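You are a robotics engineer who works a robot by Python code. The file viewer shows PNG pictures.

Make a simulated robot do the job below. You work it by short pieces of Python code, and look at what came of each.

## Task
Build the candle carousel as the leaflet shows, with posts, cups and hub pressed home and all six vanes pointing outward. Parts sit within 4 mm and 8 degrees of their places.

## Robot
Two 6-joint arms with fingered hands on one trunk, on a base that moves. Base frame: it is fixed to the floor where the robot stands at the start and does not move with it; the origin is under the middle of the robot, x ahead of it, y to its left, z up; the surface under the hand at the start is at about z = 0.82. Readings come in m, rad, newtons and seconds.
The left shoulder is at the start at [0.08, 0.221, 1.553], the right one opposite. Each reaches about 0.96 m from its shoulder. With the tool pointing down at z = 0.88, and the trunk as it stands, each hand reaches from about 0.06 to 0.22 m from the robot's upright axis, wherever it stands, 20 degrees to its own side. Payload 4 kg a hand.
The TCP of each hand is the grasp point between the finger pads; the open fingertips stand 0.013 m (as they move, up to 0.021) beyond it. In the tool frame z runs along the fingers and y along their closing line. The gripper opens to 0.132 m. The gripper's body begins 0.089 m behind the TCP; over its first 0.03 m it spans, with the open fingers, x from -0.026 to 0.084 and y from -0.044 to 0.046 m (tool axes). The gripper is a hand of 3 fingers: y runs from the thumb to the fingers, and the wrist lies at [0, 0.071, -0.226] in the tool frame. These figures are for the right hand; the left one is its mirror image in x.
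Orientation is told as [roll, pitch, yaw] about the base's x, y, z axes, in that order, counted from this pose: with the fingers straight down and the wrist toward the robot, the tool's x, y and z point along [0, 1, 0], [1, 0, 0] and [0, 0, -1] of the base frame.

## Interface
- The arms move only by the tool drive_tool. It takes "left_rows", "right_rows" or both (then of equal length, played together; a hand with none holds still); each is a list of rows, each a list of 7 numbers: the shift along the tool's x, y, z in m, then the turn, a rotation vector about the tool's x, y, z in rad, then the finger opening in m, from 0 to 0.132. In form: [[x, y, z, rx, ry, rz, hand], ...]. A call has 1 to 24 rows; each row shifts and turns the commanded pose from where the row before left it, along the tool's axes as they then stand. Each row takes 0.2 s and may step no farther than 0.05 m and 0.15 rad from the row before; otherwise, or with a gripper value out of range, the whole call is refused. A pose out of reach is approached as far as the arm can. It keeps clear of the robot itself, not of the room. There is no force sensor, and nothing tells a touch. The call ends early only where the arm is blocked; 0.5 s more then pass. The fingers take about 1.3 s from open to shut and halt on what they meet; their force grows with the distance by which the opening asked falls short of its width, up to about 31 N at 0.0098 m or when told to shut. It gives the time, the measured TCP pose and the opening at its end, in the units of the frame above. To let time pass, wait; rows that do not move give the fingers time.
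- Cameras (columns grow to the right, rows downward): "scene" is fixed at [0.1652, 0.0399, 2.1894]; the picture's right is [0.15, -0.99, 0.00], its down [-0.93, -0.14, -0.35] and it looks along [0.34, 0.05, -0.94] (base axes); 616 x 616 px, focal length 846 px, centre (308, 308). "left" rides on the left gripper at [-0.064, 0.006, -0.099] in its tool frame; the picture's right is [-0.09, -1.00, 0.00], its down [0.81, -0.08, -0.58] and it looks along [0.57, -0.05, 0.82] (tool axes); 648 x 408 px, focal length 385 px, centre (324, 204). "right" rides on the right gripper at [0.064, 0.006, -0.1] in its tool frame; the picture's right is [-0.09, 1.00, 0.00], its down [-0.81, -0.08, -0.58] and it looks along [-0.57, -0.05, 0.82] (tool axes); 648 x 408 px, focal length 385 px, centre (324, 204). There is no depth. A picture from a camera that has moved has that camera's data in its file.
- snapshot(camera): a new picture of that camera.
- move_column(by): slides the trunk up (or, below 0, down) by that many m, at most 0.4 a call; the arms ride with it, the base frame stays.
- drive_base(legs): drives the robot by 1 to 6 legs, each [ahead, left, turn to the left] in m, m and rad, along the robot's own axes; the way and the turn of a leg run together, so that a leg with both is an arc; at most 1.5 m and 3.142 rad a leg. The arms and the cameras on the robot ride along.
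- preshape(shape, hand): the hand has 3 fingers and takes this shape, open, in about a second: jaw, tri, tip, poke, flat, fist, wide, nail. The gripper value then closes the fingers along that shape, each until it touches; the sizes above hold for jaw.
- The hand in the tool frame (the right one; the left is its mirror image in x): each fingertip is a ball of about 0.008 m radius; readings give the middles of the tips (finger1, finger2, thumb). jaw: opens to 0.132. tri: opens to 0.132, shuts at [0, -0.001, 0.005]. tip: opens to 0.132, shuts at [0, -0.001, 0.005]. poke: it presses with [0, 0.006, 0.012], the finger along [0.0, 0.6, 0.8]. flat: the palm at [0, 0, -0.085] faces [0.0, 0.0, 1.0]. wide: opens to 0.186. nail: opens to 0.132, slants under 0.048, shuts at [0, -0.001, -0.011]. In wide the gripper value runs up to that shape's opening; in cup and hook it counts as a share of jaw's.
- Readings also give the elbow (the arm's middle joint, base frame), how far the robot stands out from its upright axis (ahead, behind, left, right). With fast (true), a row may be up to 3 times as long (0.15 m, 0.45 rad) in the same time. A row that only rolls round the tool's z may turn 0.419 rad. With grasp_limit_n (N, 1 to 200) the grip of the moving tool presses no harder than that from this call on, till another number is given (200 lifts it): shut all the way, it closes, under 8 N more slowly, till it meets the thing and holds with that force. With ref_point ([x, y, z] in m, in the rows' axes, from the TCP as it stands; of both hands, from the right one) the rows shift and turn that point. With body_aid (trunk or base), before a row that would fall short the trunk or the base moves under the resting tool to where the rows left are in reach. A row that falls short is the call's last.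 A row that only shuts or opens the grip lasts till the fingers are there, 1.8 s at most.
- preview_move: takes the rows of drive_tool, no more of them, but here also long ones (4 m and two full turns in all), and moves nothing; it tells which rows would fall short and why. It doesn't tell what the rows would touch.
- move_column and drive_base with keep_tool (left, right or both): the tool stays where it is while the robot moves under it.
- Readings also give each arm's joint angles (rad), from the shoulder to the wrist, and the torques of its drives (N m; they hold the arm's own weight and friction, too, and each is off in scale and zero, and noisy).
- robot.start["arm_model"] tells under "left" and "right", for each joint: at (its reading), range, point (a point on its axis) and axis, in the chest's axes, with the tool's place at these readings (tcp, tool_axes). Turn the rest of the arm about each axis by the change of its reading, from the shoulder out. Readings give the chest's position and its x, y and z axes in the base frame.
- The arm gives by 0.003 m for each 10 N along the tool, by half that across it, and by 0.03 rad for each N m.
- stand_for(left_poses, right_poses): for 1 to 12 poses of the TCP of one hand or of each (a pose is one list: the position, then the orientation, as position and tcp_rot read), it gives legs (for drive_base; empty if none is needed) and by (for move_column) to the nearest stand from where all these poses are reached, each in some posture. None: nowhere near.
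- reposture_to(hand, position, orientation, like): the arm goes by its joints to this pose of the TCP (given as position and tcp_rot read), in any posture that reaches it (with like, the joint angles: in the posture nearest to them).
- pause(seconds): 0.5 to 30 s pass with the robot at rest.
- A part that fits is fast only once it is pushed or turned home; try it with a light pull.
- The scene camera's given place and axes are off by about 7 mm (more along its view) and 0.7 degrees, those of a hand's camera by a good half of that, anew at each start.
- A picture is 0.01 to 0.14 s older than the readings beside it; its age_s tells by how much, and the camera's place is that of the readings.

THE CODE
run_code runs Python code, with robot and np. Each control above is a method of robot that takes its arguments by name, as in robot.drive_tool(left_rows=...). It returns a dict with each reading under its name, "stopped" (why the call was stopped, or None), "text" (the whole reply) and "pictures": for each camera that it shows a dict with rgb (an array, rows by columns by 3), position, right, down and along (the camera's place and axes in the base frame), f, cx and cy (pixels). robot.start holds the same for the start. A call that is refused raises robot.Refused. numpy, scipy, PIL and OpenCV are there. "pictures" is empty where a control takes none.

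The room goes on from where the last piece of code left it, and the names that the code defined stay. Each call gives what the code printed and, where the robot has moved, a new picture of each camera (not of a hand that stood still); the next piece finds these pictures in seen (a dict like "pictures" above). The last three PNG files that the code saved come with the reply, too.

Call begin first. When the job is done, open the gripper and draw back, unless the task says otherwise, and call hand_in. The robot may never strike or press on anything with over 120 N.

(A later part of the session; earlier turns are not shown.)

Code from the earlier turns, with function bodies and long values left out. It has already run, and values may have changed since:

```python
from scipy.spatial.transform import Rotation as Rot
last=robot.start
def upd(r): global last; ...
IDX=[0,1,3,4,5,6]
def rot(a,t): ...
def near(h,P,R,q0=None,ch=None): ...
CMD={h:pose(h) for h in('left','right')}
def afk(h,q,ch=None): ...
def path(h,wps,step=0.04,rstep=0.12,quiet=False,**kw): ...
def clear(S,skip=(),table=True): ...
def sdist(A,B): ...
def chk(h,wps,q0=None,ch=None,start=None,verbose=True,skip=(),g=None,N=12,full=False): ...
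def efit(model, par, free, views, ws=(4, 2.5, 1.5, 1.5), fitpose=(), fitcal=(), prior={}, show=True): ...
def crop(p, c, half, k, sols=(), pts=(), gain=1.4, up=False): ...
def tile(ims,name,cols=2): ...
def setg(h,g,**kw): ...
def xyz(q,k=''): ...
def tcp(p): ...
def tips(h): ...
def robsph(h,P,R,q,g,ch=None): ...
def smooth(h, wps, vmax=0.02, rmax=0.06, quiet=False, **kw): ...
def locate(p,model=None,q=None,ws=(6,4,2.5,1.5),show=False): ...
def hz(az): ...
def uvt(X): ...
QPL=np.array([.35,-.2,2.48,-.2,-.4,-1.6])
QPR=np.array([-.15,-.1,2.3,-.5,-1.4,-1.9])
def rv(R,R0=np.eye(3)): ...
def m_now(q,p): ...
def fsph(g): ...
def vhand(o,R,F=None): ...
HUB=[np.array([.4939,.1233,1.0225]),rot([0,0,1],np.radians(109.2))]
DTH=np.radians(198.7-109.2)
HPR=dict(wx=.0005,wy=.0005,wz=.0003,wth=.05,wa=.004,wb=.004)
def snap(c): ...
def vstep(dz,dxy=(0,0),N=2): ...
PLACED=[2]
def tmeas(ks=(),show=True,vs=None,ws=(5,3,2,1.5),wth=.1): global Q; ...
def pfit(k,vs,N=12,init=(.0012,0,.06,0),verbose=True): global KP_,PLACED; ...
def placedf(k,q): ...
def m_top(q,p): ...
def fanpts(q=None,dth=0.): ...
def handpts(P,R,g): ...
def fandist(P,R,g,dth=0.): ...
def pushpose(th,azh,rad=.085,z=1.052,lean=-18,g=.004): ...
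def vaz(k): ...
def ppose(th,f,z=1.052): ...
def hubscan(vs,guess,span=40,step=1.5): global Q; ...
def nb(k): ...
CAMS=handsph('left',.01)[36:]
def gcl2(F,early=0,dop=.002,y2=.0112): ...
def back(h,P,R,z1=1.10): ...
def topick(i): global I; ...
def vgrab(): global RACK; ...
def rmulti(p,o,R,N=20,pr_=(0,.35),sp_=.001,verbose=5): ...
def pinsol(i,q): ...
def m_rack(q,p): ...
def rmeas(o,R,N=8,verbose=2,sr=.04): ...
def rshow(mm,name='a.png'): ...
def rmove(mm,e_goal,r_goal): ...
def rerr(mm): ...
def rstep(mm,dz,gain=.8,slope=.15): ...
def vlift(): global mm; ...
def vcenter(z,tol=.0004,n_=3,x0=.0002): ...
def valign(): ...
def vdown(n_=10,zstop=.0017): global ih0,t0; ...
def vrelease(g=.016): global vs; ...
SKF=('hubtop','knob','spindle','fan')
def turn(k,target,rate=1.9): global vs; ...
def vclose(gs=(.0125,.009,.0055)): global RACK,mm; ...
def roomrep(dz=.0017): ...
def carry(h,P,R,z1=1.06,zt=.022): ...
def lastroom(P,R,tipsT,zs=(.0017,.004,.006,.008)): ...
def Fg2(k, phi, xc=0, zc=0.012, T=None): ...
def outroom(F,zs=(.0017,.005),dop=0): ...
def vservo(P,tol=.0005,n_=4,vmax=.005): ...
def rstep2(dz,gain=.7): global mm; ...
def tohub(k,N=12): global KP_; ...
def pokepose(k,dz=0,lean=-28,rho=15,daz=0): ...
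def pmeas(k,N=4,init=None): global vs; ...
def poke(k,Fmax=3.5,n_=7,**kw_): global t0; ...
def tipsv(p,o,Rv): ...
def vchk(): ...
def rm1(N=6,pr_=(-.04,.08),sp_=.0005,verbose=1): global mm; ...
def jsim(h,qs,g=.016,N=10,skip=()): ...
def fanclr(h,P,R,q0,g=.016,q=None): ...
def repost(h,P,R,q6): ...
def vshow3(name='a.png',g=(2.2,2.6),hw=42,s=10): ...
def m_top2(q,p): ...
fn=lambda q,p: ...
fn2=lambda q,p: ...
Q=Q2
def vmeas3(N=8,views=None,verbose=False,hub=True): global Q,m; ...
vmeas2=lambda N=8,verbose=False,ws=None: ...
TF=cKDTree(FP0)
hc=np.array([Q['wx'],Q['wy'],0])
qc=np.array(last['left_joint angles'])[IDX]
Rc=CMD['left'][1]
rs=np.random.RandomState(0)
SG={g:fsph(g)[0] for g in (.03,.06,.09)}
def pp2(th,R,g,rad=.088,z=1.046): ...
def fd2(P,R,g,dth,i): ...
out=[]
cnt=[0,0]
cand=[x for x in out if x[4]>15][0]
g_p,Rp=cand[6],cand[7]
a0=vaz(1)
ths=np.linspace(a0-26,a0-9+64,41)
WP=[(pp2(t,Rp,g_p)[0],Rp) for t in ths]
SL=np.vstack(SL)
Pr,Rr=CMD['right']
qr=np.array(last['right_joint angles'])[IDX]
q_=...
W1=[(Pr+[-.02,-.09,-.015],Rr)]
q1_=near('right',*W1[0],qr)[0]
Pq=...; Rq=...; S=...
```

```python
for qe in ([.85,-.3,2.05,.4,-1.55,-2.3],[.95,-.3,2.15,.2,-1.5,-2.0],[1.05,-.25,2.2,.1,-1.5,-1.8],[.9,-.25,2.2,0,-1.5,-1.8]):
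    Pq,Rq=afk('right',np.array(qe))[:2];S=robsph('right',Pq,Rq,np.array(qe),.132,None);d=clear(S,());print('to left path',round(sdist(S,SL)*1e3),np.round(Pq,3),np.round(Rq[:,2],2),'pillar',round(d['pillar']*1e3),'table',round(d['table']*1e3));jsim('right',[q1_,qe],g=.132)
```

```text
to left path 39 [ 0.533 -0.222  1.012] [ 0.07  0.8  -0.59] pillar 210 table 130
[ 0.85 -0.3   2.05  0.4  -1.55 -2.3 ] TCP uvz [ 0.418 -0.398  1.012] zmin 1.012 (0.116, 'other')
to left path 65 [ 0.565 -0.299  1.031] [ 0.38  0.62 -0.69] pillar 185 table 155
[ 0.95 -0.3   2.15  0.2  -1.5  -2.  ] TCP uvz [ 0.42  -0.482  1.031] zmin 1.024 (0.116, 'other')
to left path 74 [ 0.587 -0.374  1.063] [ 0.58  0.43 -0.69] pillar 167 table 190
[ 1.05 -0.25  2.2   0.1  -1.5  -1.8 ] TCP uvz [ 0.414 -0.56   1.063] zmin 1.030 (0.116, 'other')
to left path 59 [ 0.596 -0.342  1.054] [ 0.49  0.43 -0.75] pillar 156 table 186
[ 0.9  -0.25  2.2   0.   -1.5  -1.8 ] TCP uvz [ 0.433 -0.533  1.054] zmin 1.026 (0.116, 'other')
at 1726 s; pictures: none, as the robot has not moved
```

```python
qe=np.array([.95,-.3,2.15,.2,-1.5,-2.0]);W=W1+[afk('right',q1_+(qe-q1_)*t)[:2] for t in (.33,.66,1)]
r=chk('right',W,full=True,verbose=False);print(r);assert r[0]>.1 and r[1][0]>.03
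path('right',W,step=.025,rstep=.07)
Pa=WP[0][0]+[0,0,.05];P0,R0_=CMD['left']
W=[(P0+[0,0,.02],R0_),(Pa+[0,0,.015],Rp)];print(chk('left',W,full=True,g=g_p))
```

```text
(0.23392171551251972, (0.054, 'fan'), np.float64(0.028036264557031787))
right t 1730.4 P [ 0.5655 -0.2984  1.029 ] err mm [ 0.5  1.1 -2. ] mrad [ 3. -0.  0.] open 0.1322 q [ 0.97 -0.31  2.15  0.21 -1.5  -2.02] cz 1.5401
wp [0.5067 0.0958 1.1099] q [-0.87  0.3   1.66  2.42  1.8  -0.11] margin 0.2 min 0.2 jump 0.01 clear (0.001, 'fan')
wp [0.5335 0.0349 1.1277] q [-1.12  0.26  1.57  1.96  1.52  0.13] margin 0.48 min 0.2 jump 0.04 clear (0.022, 'fan')
(0.20394094595342072, (0.001, 'fan'), np.float64(0.04267843564241591))
at 1730 s; pictures: scene, right
```

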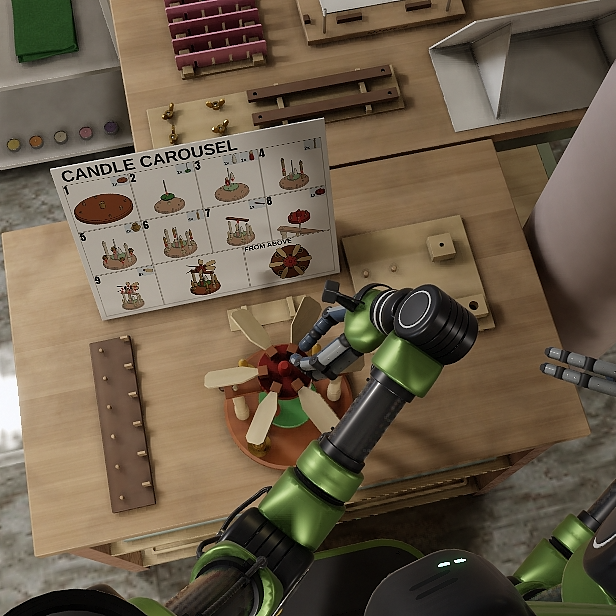

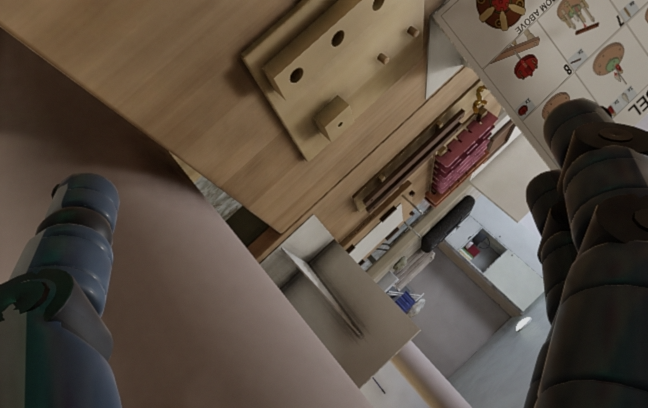

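```python
W=[(P0+[0,0,.025],R0_),(Pa+[0,0,.015],Rp)];print(chk('left',W,full=True,verbose=False))
path('left',W,step=.012,rstep=.06);setg('left',g_p);upd(robot.pause(seconds=.6));tips('left');print(np.round(SG[g_p][[0,19,38],:3]*1e3,1))
p=locate(snap('left'),m_top,ws=(10,6,3,2,1.5));print(p['dp'],tcp(p)[0]-CMD['left'][0])
tile([crop(p,(324,204),(324,204),2,m_top(Q,p),gain=1.4)],'a.png',1)
```

```text
(0.19381861367180697, (0.015, 'fan'), np.float64(0.042705781559553735))
left t 1734.0 P [0.5355 0.0361 1.1277] err mm [2.  1.2 0. ] mrad [ 3.  6. -1.] open 0.0165 q [-1.13  0.26  1.58  1.96  1.53  0.13] cz 1.539
left open 0.0895 tips [[-11.3, 52.6, 5.2], [11.8, 53.1, 4.6], [0.1, -54.2, 4.0]]
[[-12.   53.3   5. ]
 [ 12.   53.3   5. ]
 [  0.  -54.    4.3]]
[ 0.0001 -0.0015  0.0003  0.0003  0.0009 -0.0007] [-0.0002  0.0006 -0.0003]
at 1736 s; pictures: scene, left, a.png
```

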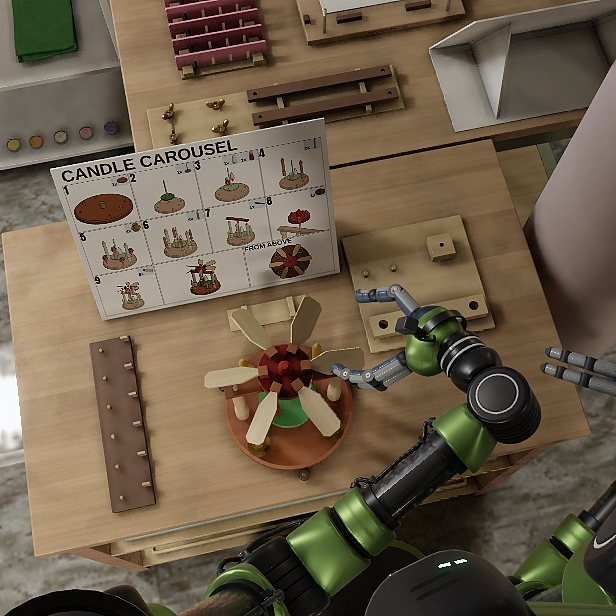

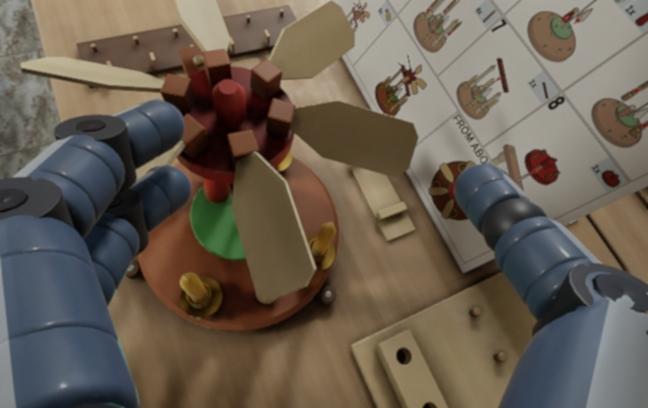

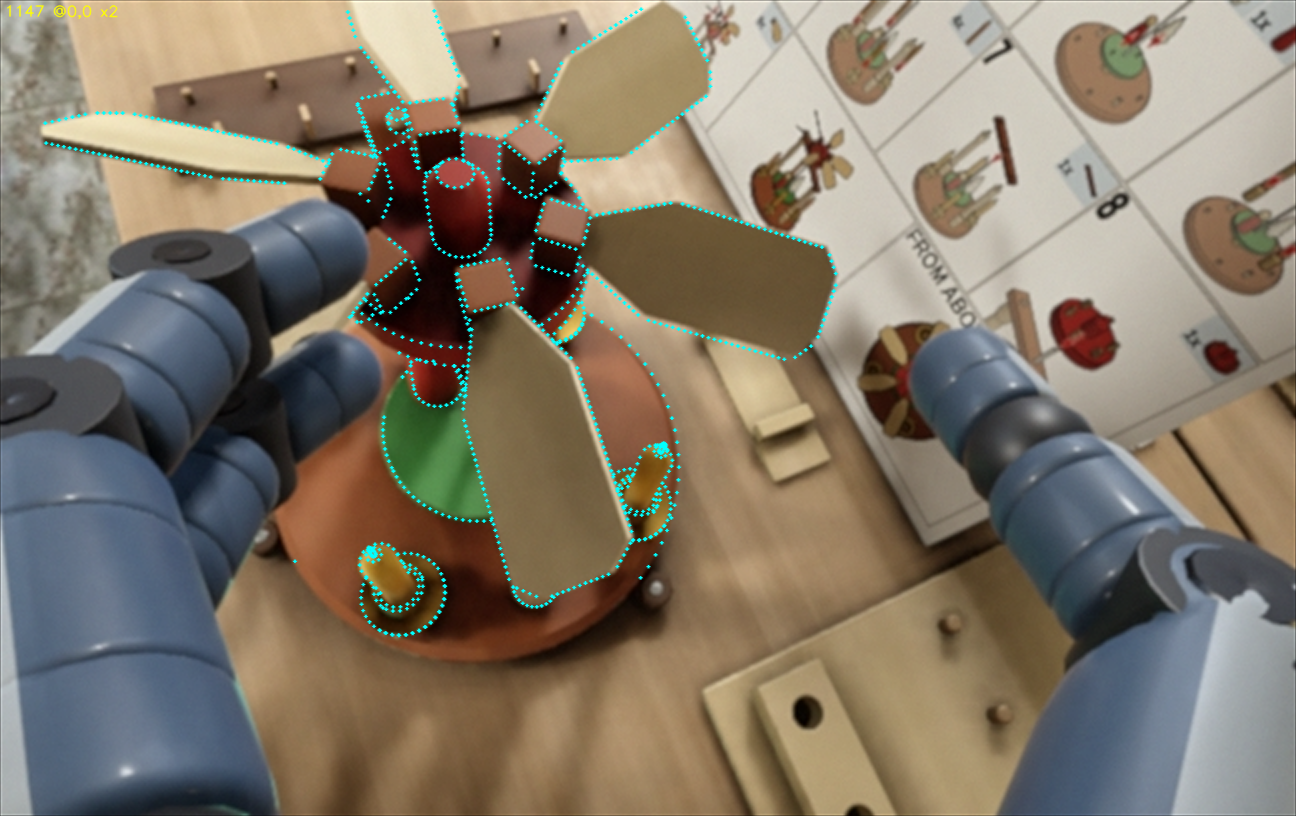

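```python
def sweep(t0_,t1_):
    W=[(pp2(t,Rp,g_p)[0],Rp) for t in np.linspace(t0_,t1_,max(2,int(abs(t1_-t0_)/1.6)+1))[1:]]
    r=chk('left',W,skip=SKF,verbose=False,full=True,N=1);print(r);assert r[0]>.05 and r[1][0]>.012
    path('left',W,step=.01,rstep=.05,quiet=True);upd(robot.pause(seconds=.7))
def hubl(guess,span=10):
    global Q
    p=snap('left');efit(lambda q,p:m_now(dict(q,rth=np.radians(guess)+DTH),p),Q,[],[p],fitpose=[p],ws=(6,4,2.5),show=False);hubscan([p],guess,span,1);tmeas(vs=[p],ws=(6,4,2.5,1.5),show=False);print('hub th',np.degrees(Q['wth']));return p
smooth('left',WP[:1],vmax=.012,quiet=True)
th0=np.degrees(Q['wth']);sweep(a0-26,a0-9+30)
p=hubl(th0+31);tile([crop(p,(324,204),(324,204),2,m_top(Q,p),gain=1.4)],'a.png',1)
```

```text
(0.5526027014951285, (0.028, 'postRpin'), np.float64(0.018495736214079628))
scan [[0.22, -101.74], [0.21, -100.74], [0.21, -102.74]]
hub th -101.14356120315354
at 1745 s; pictures: scene, left, a.png
```

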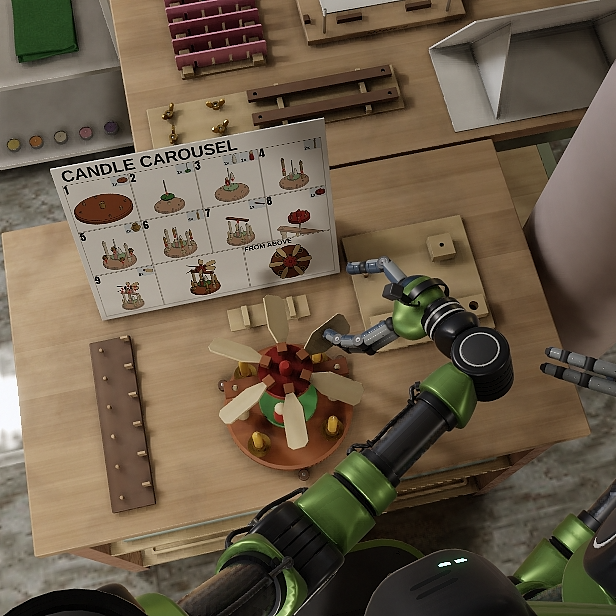

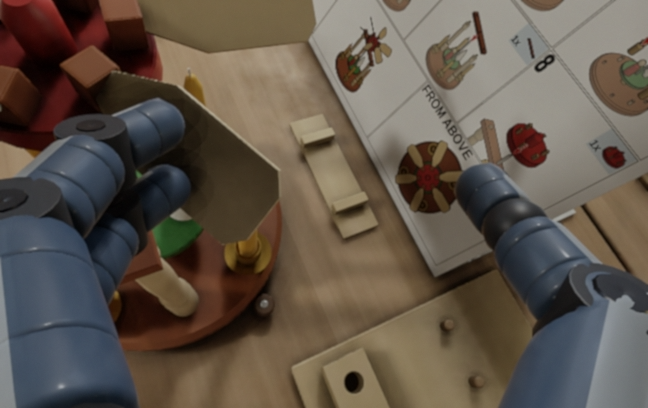

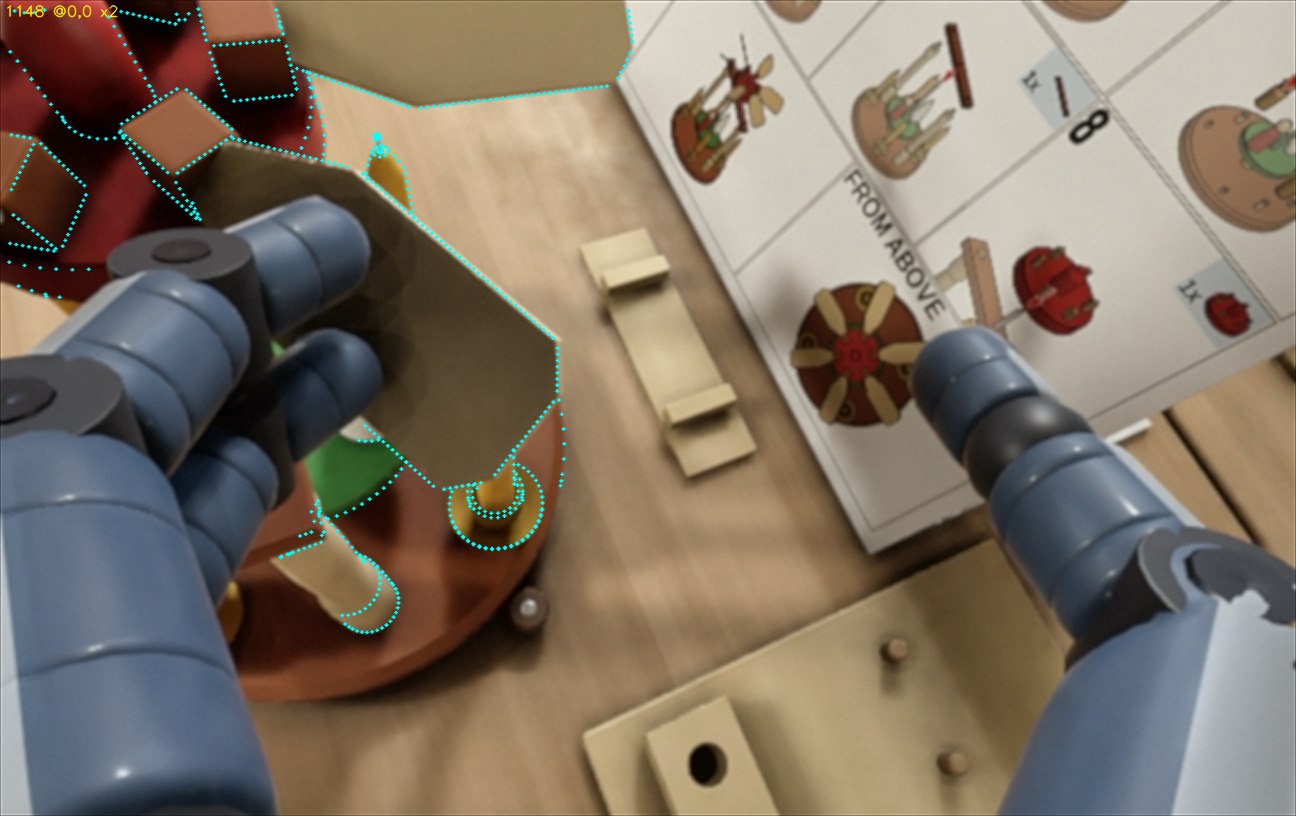

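```python
te=a0-9+30+32.3;sweep(a0-9+30,te)
W=[(pp2(te-6,Rp,g_p)[0]+[0,0,.003],Rp),(pp2(te-8,Rp,g_p)[0]+[0,0,.06],Rp)];print(chk('left',W,skip=SKF,verbose=False,full=True))
path('left',W[:1],step=.003,quiet=True);path('left',W[1:],step=.008)
p=hubl(-68.7);tile([crop(p,(324,204),(324,204),2,m_top(Q,p),gain=1.4)],'a.png',1)
```

```text
(0.6802384024195491, (0.035, 'beam0'), np.float64(0.0146742638696431))
(0.6742419284425019, (0.054, 'beam0'), np.float64(0.015369019312627463))
left t 1753.9 P [0.626  0.0821 1.1208] err mm [ 1.   0.8 -1.9] mrad [ 1.  6. -1.] open 0.0896 q [-0.94  0.37  1.4   2.    1.34  0.12] cz 1.539
scan [[0.36, -68.7], [0.24, -67.7], [0.16, -69.7]]
hub th -68.80159365386471
at 1754 s; pictures: scene, left, a.png
```

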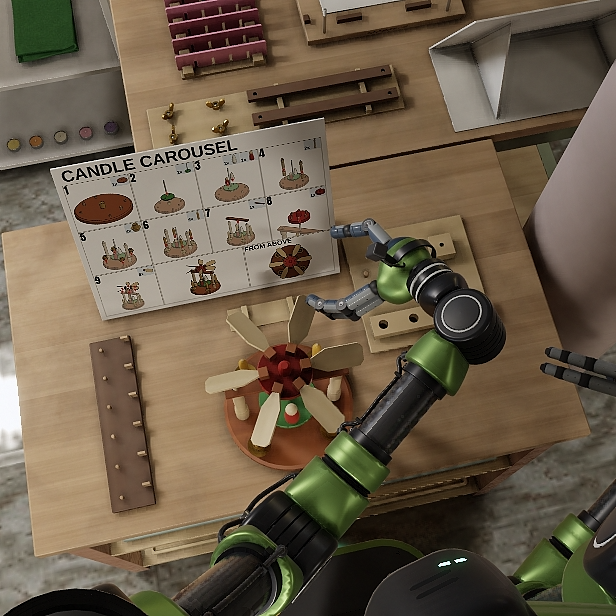

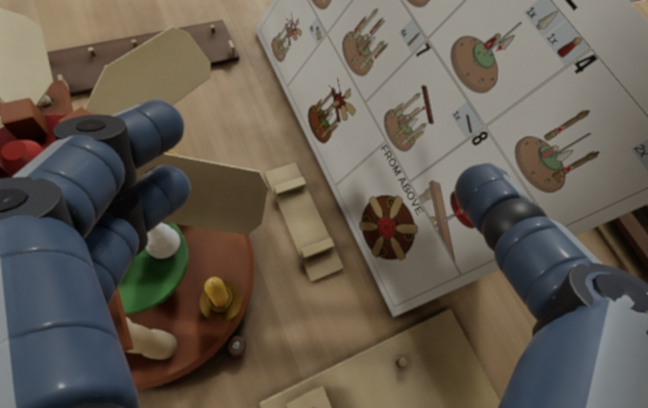

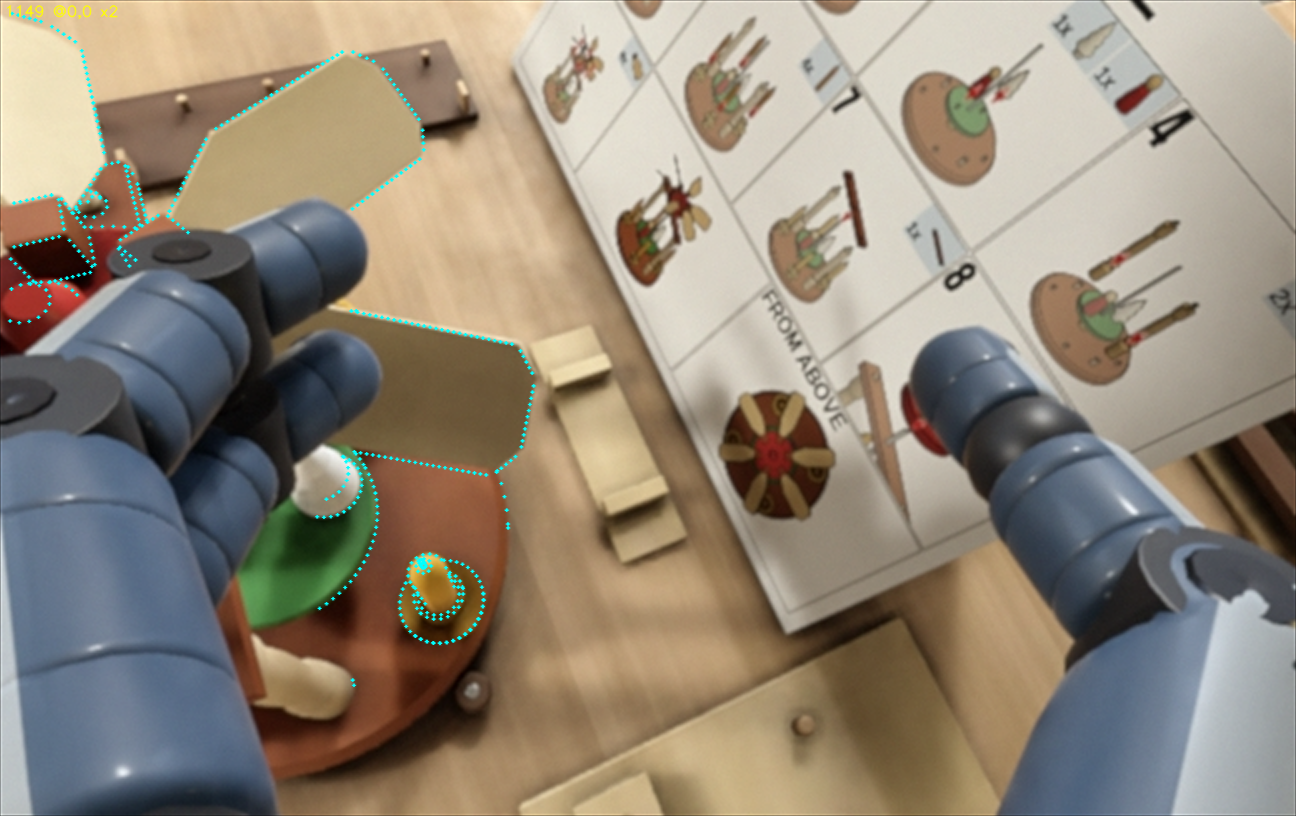

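```python
P0,R0_=CMD['left'];Pv=np.array([.505,.075,1.175]);Rv_=vhand(hc,rot([0,0,1],np.radians(-80)),Fg2(1,np.radians(50),.001))[1]
W=[(P0+[-.01,0,.045],R0_),(Pv,Rv_)];r=chk('left',W,full=True,g=.132);print(r)
if r[0]>.06 and r[1][0]>.03:
    path('left',W[:1],step=.015,quiet=True);setg('left',.132,grasp_limit_n=20);path('left',W[1:],step=.02,rstep=.06);upd(robot.pause(seconds=.6))
    pT=locate(snap('left'),m_top,ws=(10,6,3,2,1.5));tile([crop(pT,(350,230),(210,178),3,[],gain=1.4)],'a.png',1);tile([crop(pT,(350,230),(210,178),3,m_top(Q,pT),gain=1.4)],'b.png',1)
```

```text
wp [0.615  0.0813 1.1677] q [-0.94  0.38  1.52  2.02  1.4   0.  ] margin 0.61 min 0.61 jump 0.01 clear (0.041, 'fan')
wp [0.505 0.075 1.175] q [-0.95  0.35  1.77  2.35  1.89 -0.28] margin 0.12 min 0.12 jump 0.04 clear (0.077, 'fan')
(0.11592579269755499, (0.041, 'fan'), np.float64(0.041766471436379016))
left t 1758.5 P [0.5055 0.0756 1.1747] err mm [ 0.5  0.6 -0.3] mrad [ 5.  5. -5.] open 0.1319 q [-0.96  0.34  1.78  2.34  1.9  -0.28] cz 1.539
at 1759 s; pictures: scene, left, a.png, b.png
```

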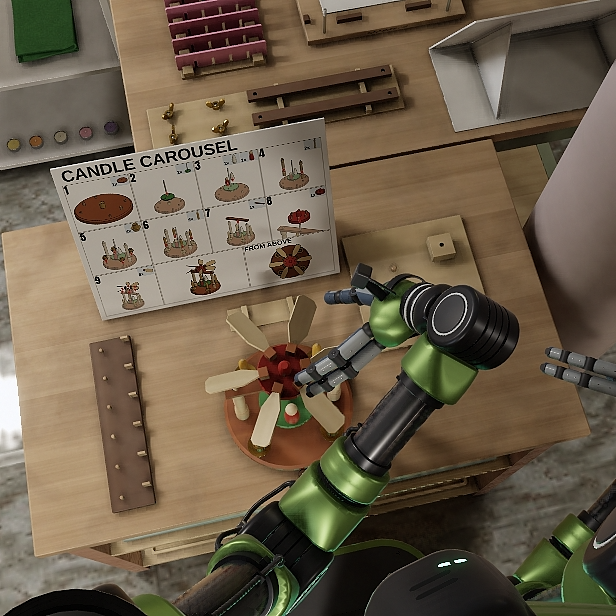

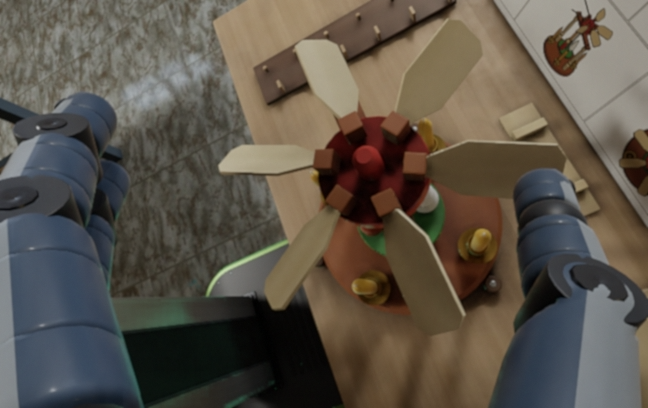

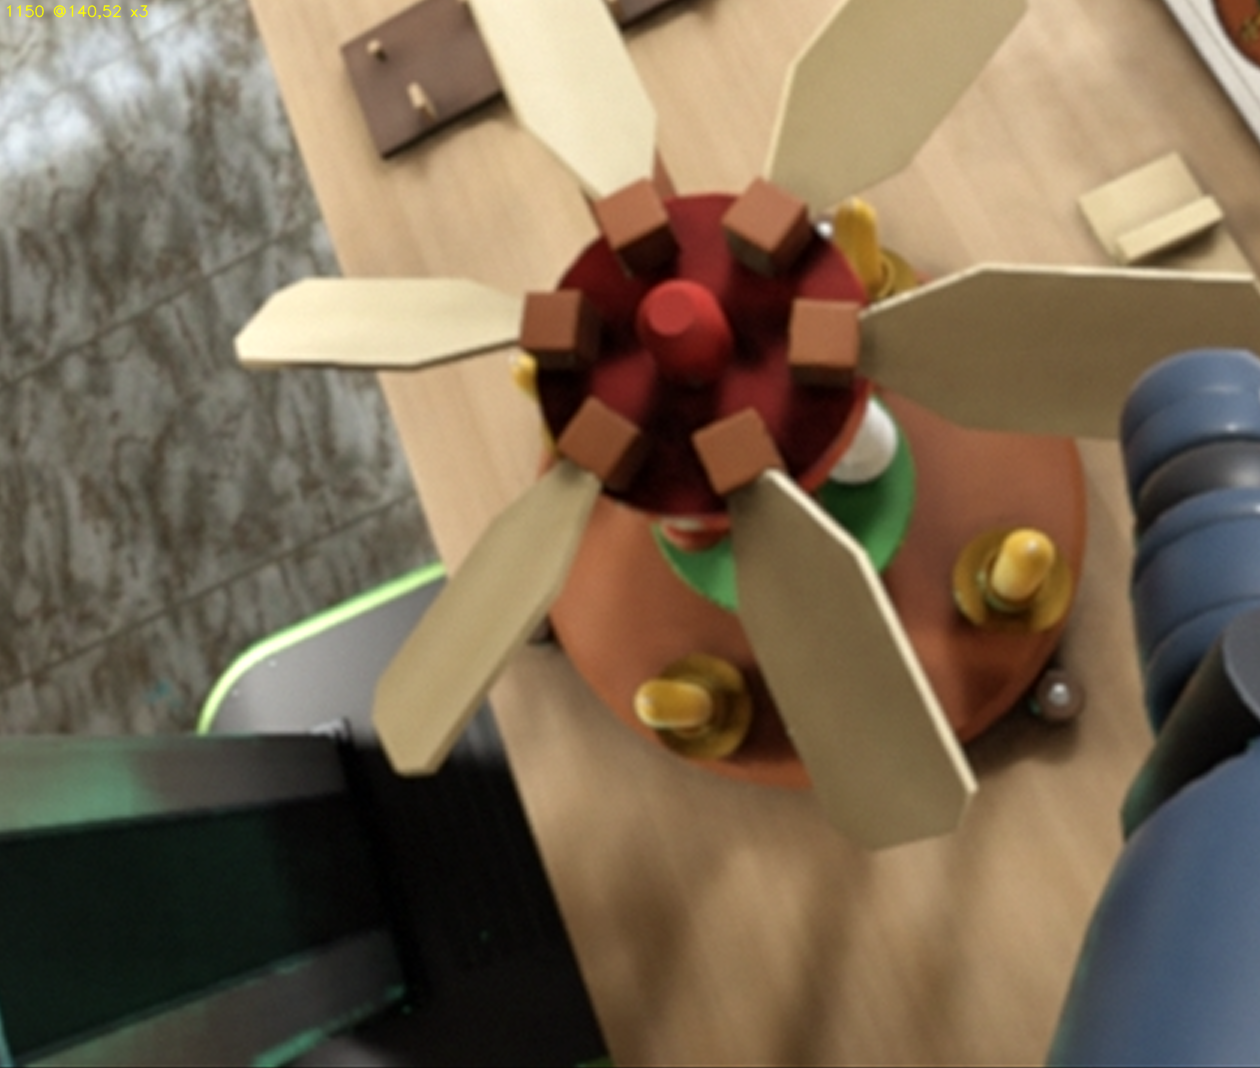

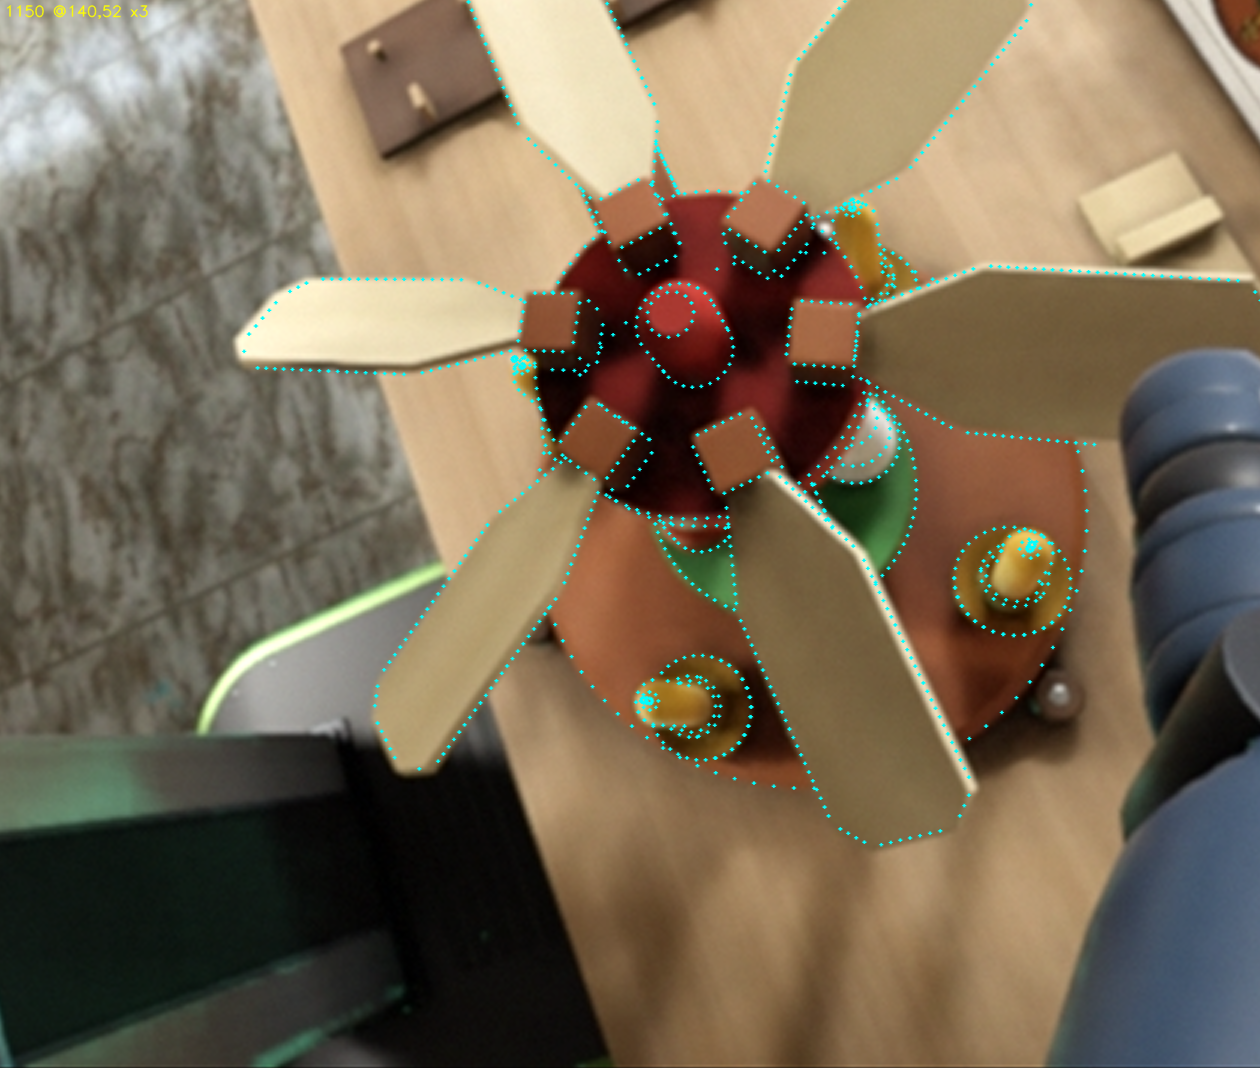

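```python
qc=np.array(last['left_joint angles'])[IDX]
qa=np.array([-.2,.2,2.0,2.34,1.6,-.2]);qb=np.array([.45,-.1,2.1,2.34,1.3,0.])
jsim('left',[qc,qa,qb],g=.132)
W=[afk('left',qc+(qa-qc)*t)[:2] for t in (.25,.5,.75,1)]+[afk('left',qa+(qb-qa)*t)[:2] for t in (.25,.5,.75,1)]
r=chk('left',W,full=True,verbose=False,N=4);print(r);assert r[0]>.06 and r[1][0]>.04
path('left',W,step=.03,rstep=.07)
# side view with the right camera
Pr2=Pr+np.array([-.01,-.075,-.055]);qr_=np.array(last['right_joint angles'])[IDX]
W=[(Pr+[-.02,-.12,-.03],Rr),(Pr2,Rr)];r=chk('right',W,full=True);print(r)
if r[0]>.1 and r[1][0]>.03:
    path('right',W,step=.025,rstep=.07);upd(robot.pause(seconds=.6))
    pS=locate(snap('right'),m_top,ws=(10,6,3,2,1.5));print(pS['dp']);tile([crop(pS,(290,204),(230,200),2.2,[],gain=1.6),crop(pS,(290,204),(230,200),2.2,m_top(Q,pS),gain=1.6)],'a.png',2)
```

```text
[-0.2   0.2   2.    2.34  1.6  -0.2 ] TCP uvz [0.586 0.214 1.184] zmin 1.174 (0.077, 'fan')
[ 0.45 -0.1   2.1   2.34  1.3   0.  ] TCP uvz [0.406 0.445 1.111] zmin 1.111 (0.147, 'fan')
(0.1315656629437032, (0.078, 'fan'), np.float64(0.05112634293622975))
left t 1765.1 P [0.219  0.5614 1.1114] err mm [-0.2  0.4 -0. ] mrad [ 1.  3. -5.] open 0.1319 q [ 0.46 -0.11  2.11  2.34  1.29 -0.01] cz 1.5404
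wp [ 0.4695 -0.1663  1.0158] q [ 0.74 -0.26  1.95  0.53 -1.79 -2.5 ] margin 0.21 min 0.21 jump 0.06 clear (0.124, 'table')
wp [ 0.4795 -0.1213  0.9908] q [ 0.58 -0.27  1.88  0.54 -1.65 -2.4 ] margin 0.36 min 0.21 jump 0.06 clear (0.096, 'fan')
(0.21334476563868043, (0.096, 'fan'), np.float64(0.05619036379833364))
right t 1769.1 P [ 0.4812 -0.1202  0.9908] err mm [ 1.7  1.1 -0. ] mrad [-3. -4.  0.] open 0.1322 q [ 0.58 -0.28  1.89  0.54 -1.65 -2.41] cz 1.5404
[-0.001   0.0005  0.0005  0.0012 -0.001   0.001 ]
at 1770 s; pictures: scene, right, left
```

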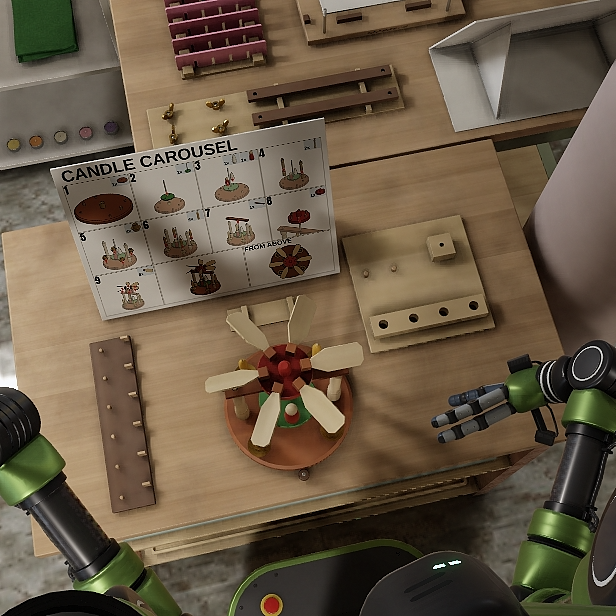

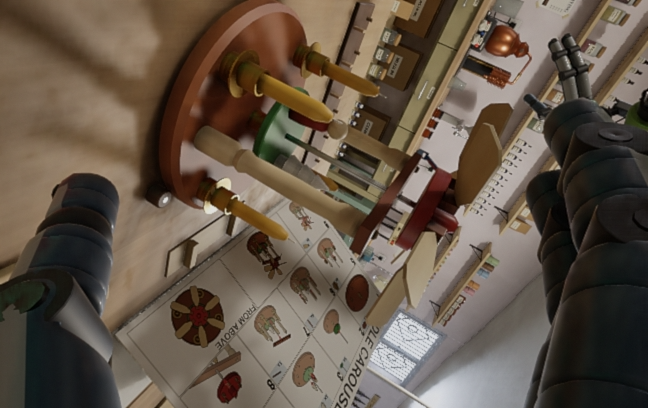

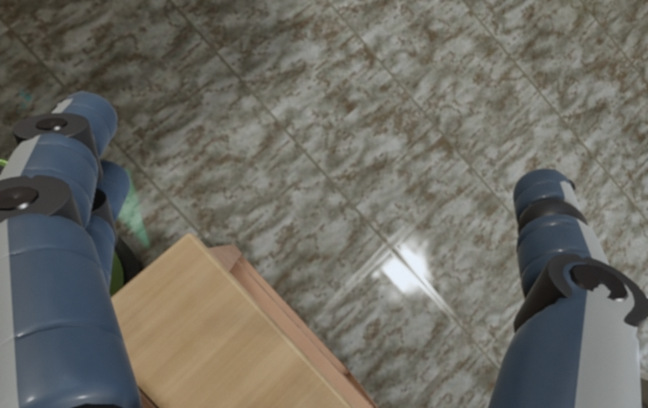

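```python
vs=[pT,pS]
fr=list(HPR)+['V%d%s'%(k,a) for k in PLACED for a in('x','y','z','rx','ry','rz')]
pr_=dict(HPR);pr_.update({k:(.0004 if k[2:] in('x','y') else .001 if k[2:]=='z' else .03) for k in fr if k[0]=='V'})
Q=efit(m_top,Q,fr,vs,fitpose=vs,ws=(4,3,2,1.5,1.5),prior=pr_,show=False)
print('hub',np.round((xyz(Q,'w')-HUB[0])*1e3,1),round(np.degrees(Q['wth']),1),np.round(np.degrees([Q['wa'],Q['wb']]),1))
for k in sorted(PLACED):
    r=np.degrees([Q['V%dr%s'%(k,a)] for a in 'xyz']);print(k,'mm',np.round([Q['V%d%s'%(k,a)]*1e3 for a in 'xyz'],1),'deg',np.round(r,1),'total',round(np.linalg.norm(r),1))
tile([crop(pS,(335,165),(195,165),4,m_top(Q,pS),gain=1.6)],'b.png',1)
tile([crop(pS,(335,165),(195,165),4,[],gain=1.6)],'c.png',1)
ps=snap('scene');tile([crop(ps,(255,360),(130,125),4.5,[])],'d.png',1)
```

```text
hub [ 1.3  3.  -0.7] -68.8 [-0.2 -0.8]
0 mm [-0.1  0.1  4.5] deg [ 0.9  3.7 -0.1] total 3.8
1 mm [-0.4 -0.5  3.5] deg [-1.   5.1 -1.3] total 5.3
2 mm [-0.5  0.3  1.2] deg [6.2 6.3 0. ] total 8.9
3 mm [-0.4  0.1  1.5] deg [1.8 4.7 0.1] total 5.0
4 mm [-0.5  0.3  3.5] deg [1.6 3.7 0.3] total 4.1
5 mm [-0.3 -0.1  3.2] deg [0.3 3.9 0. ] total 3.9
at 1770 s; pictures: b.png, c.png, d.png
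```

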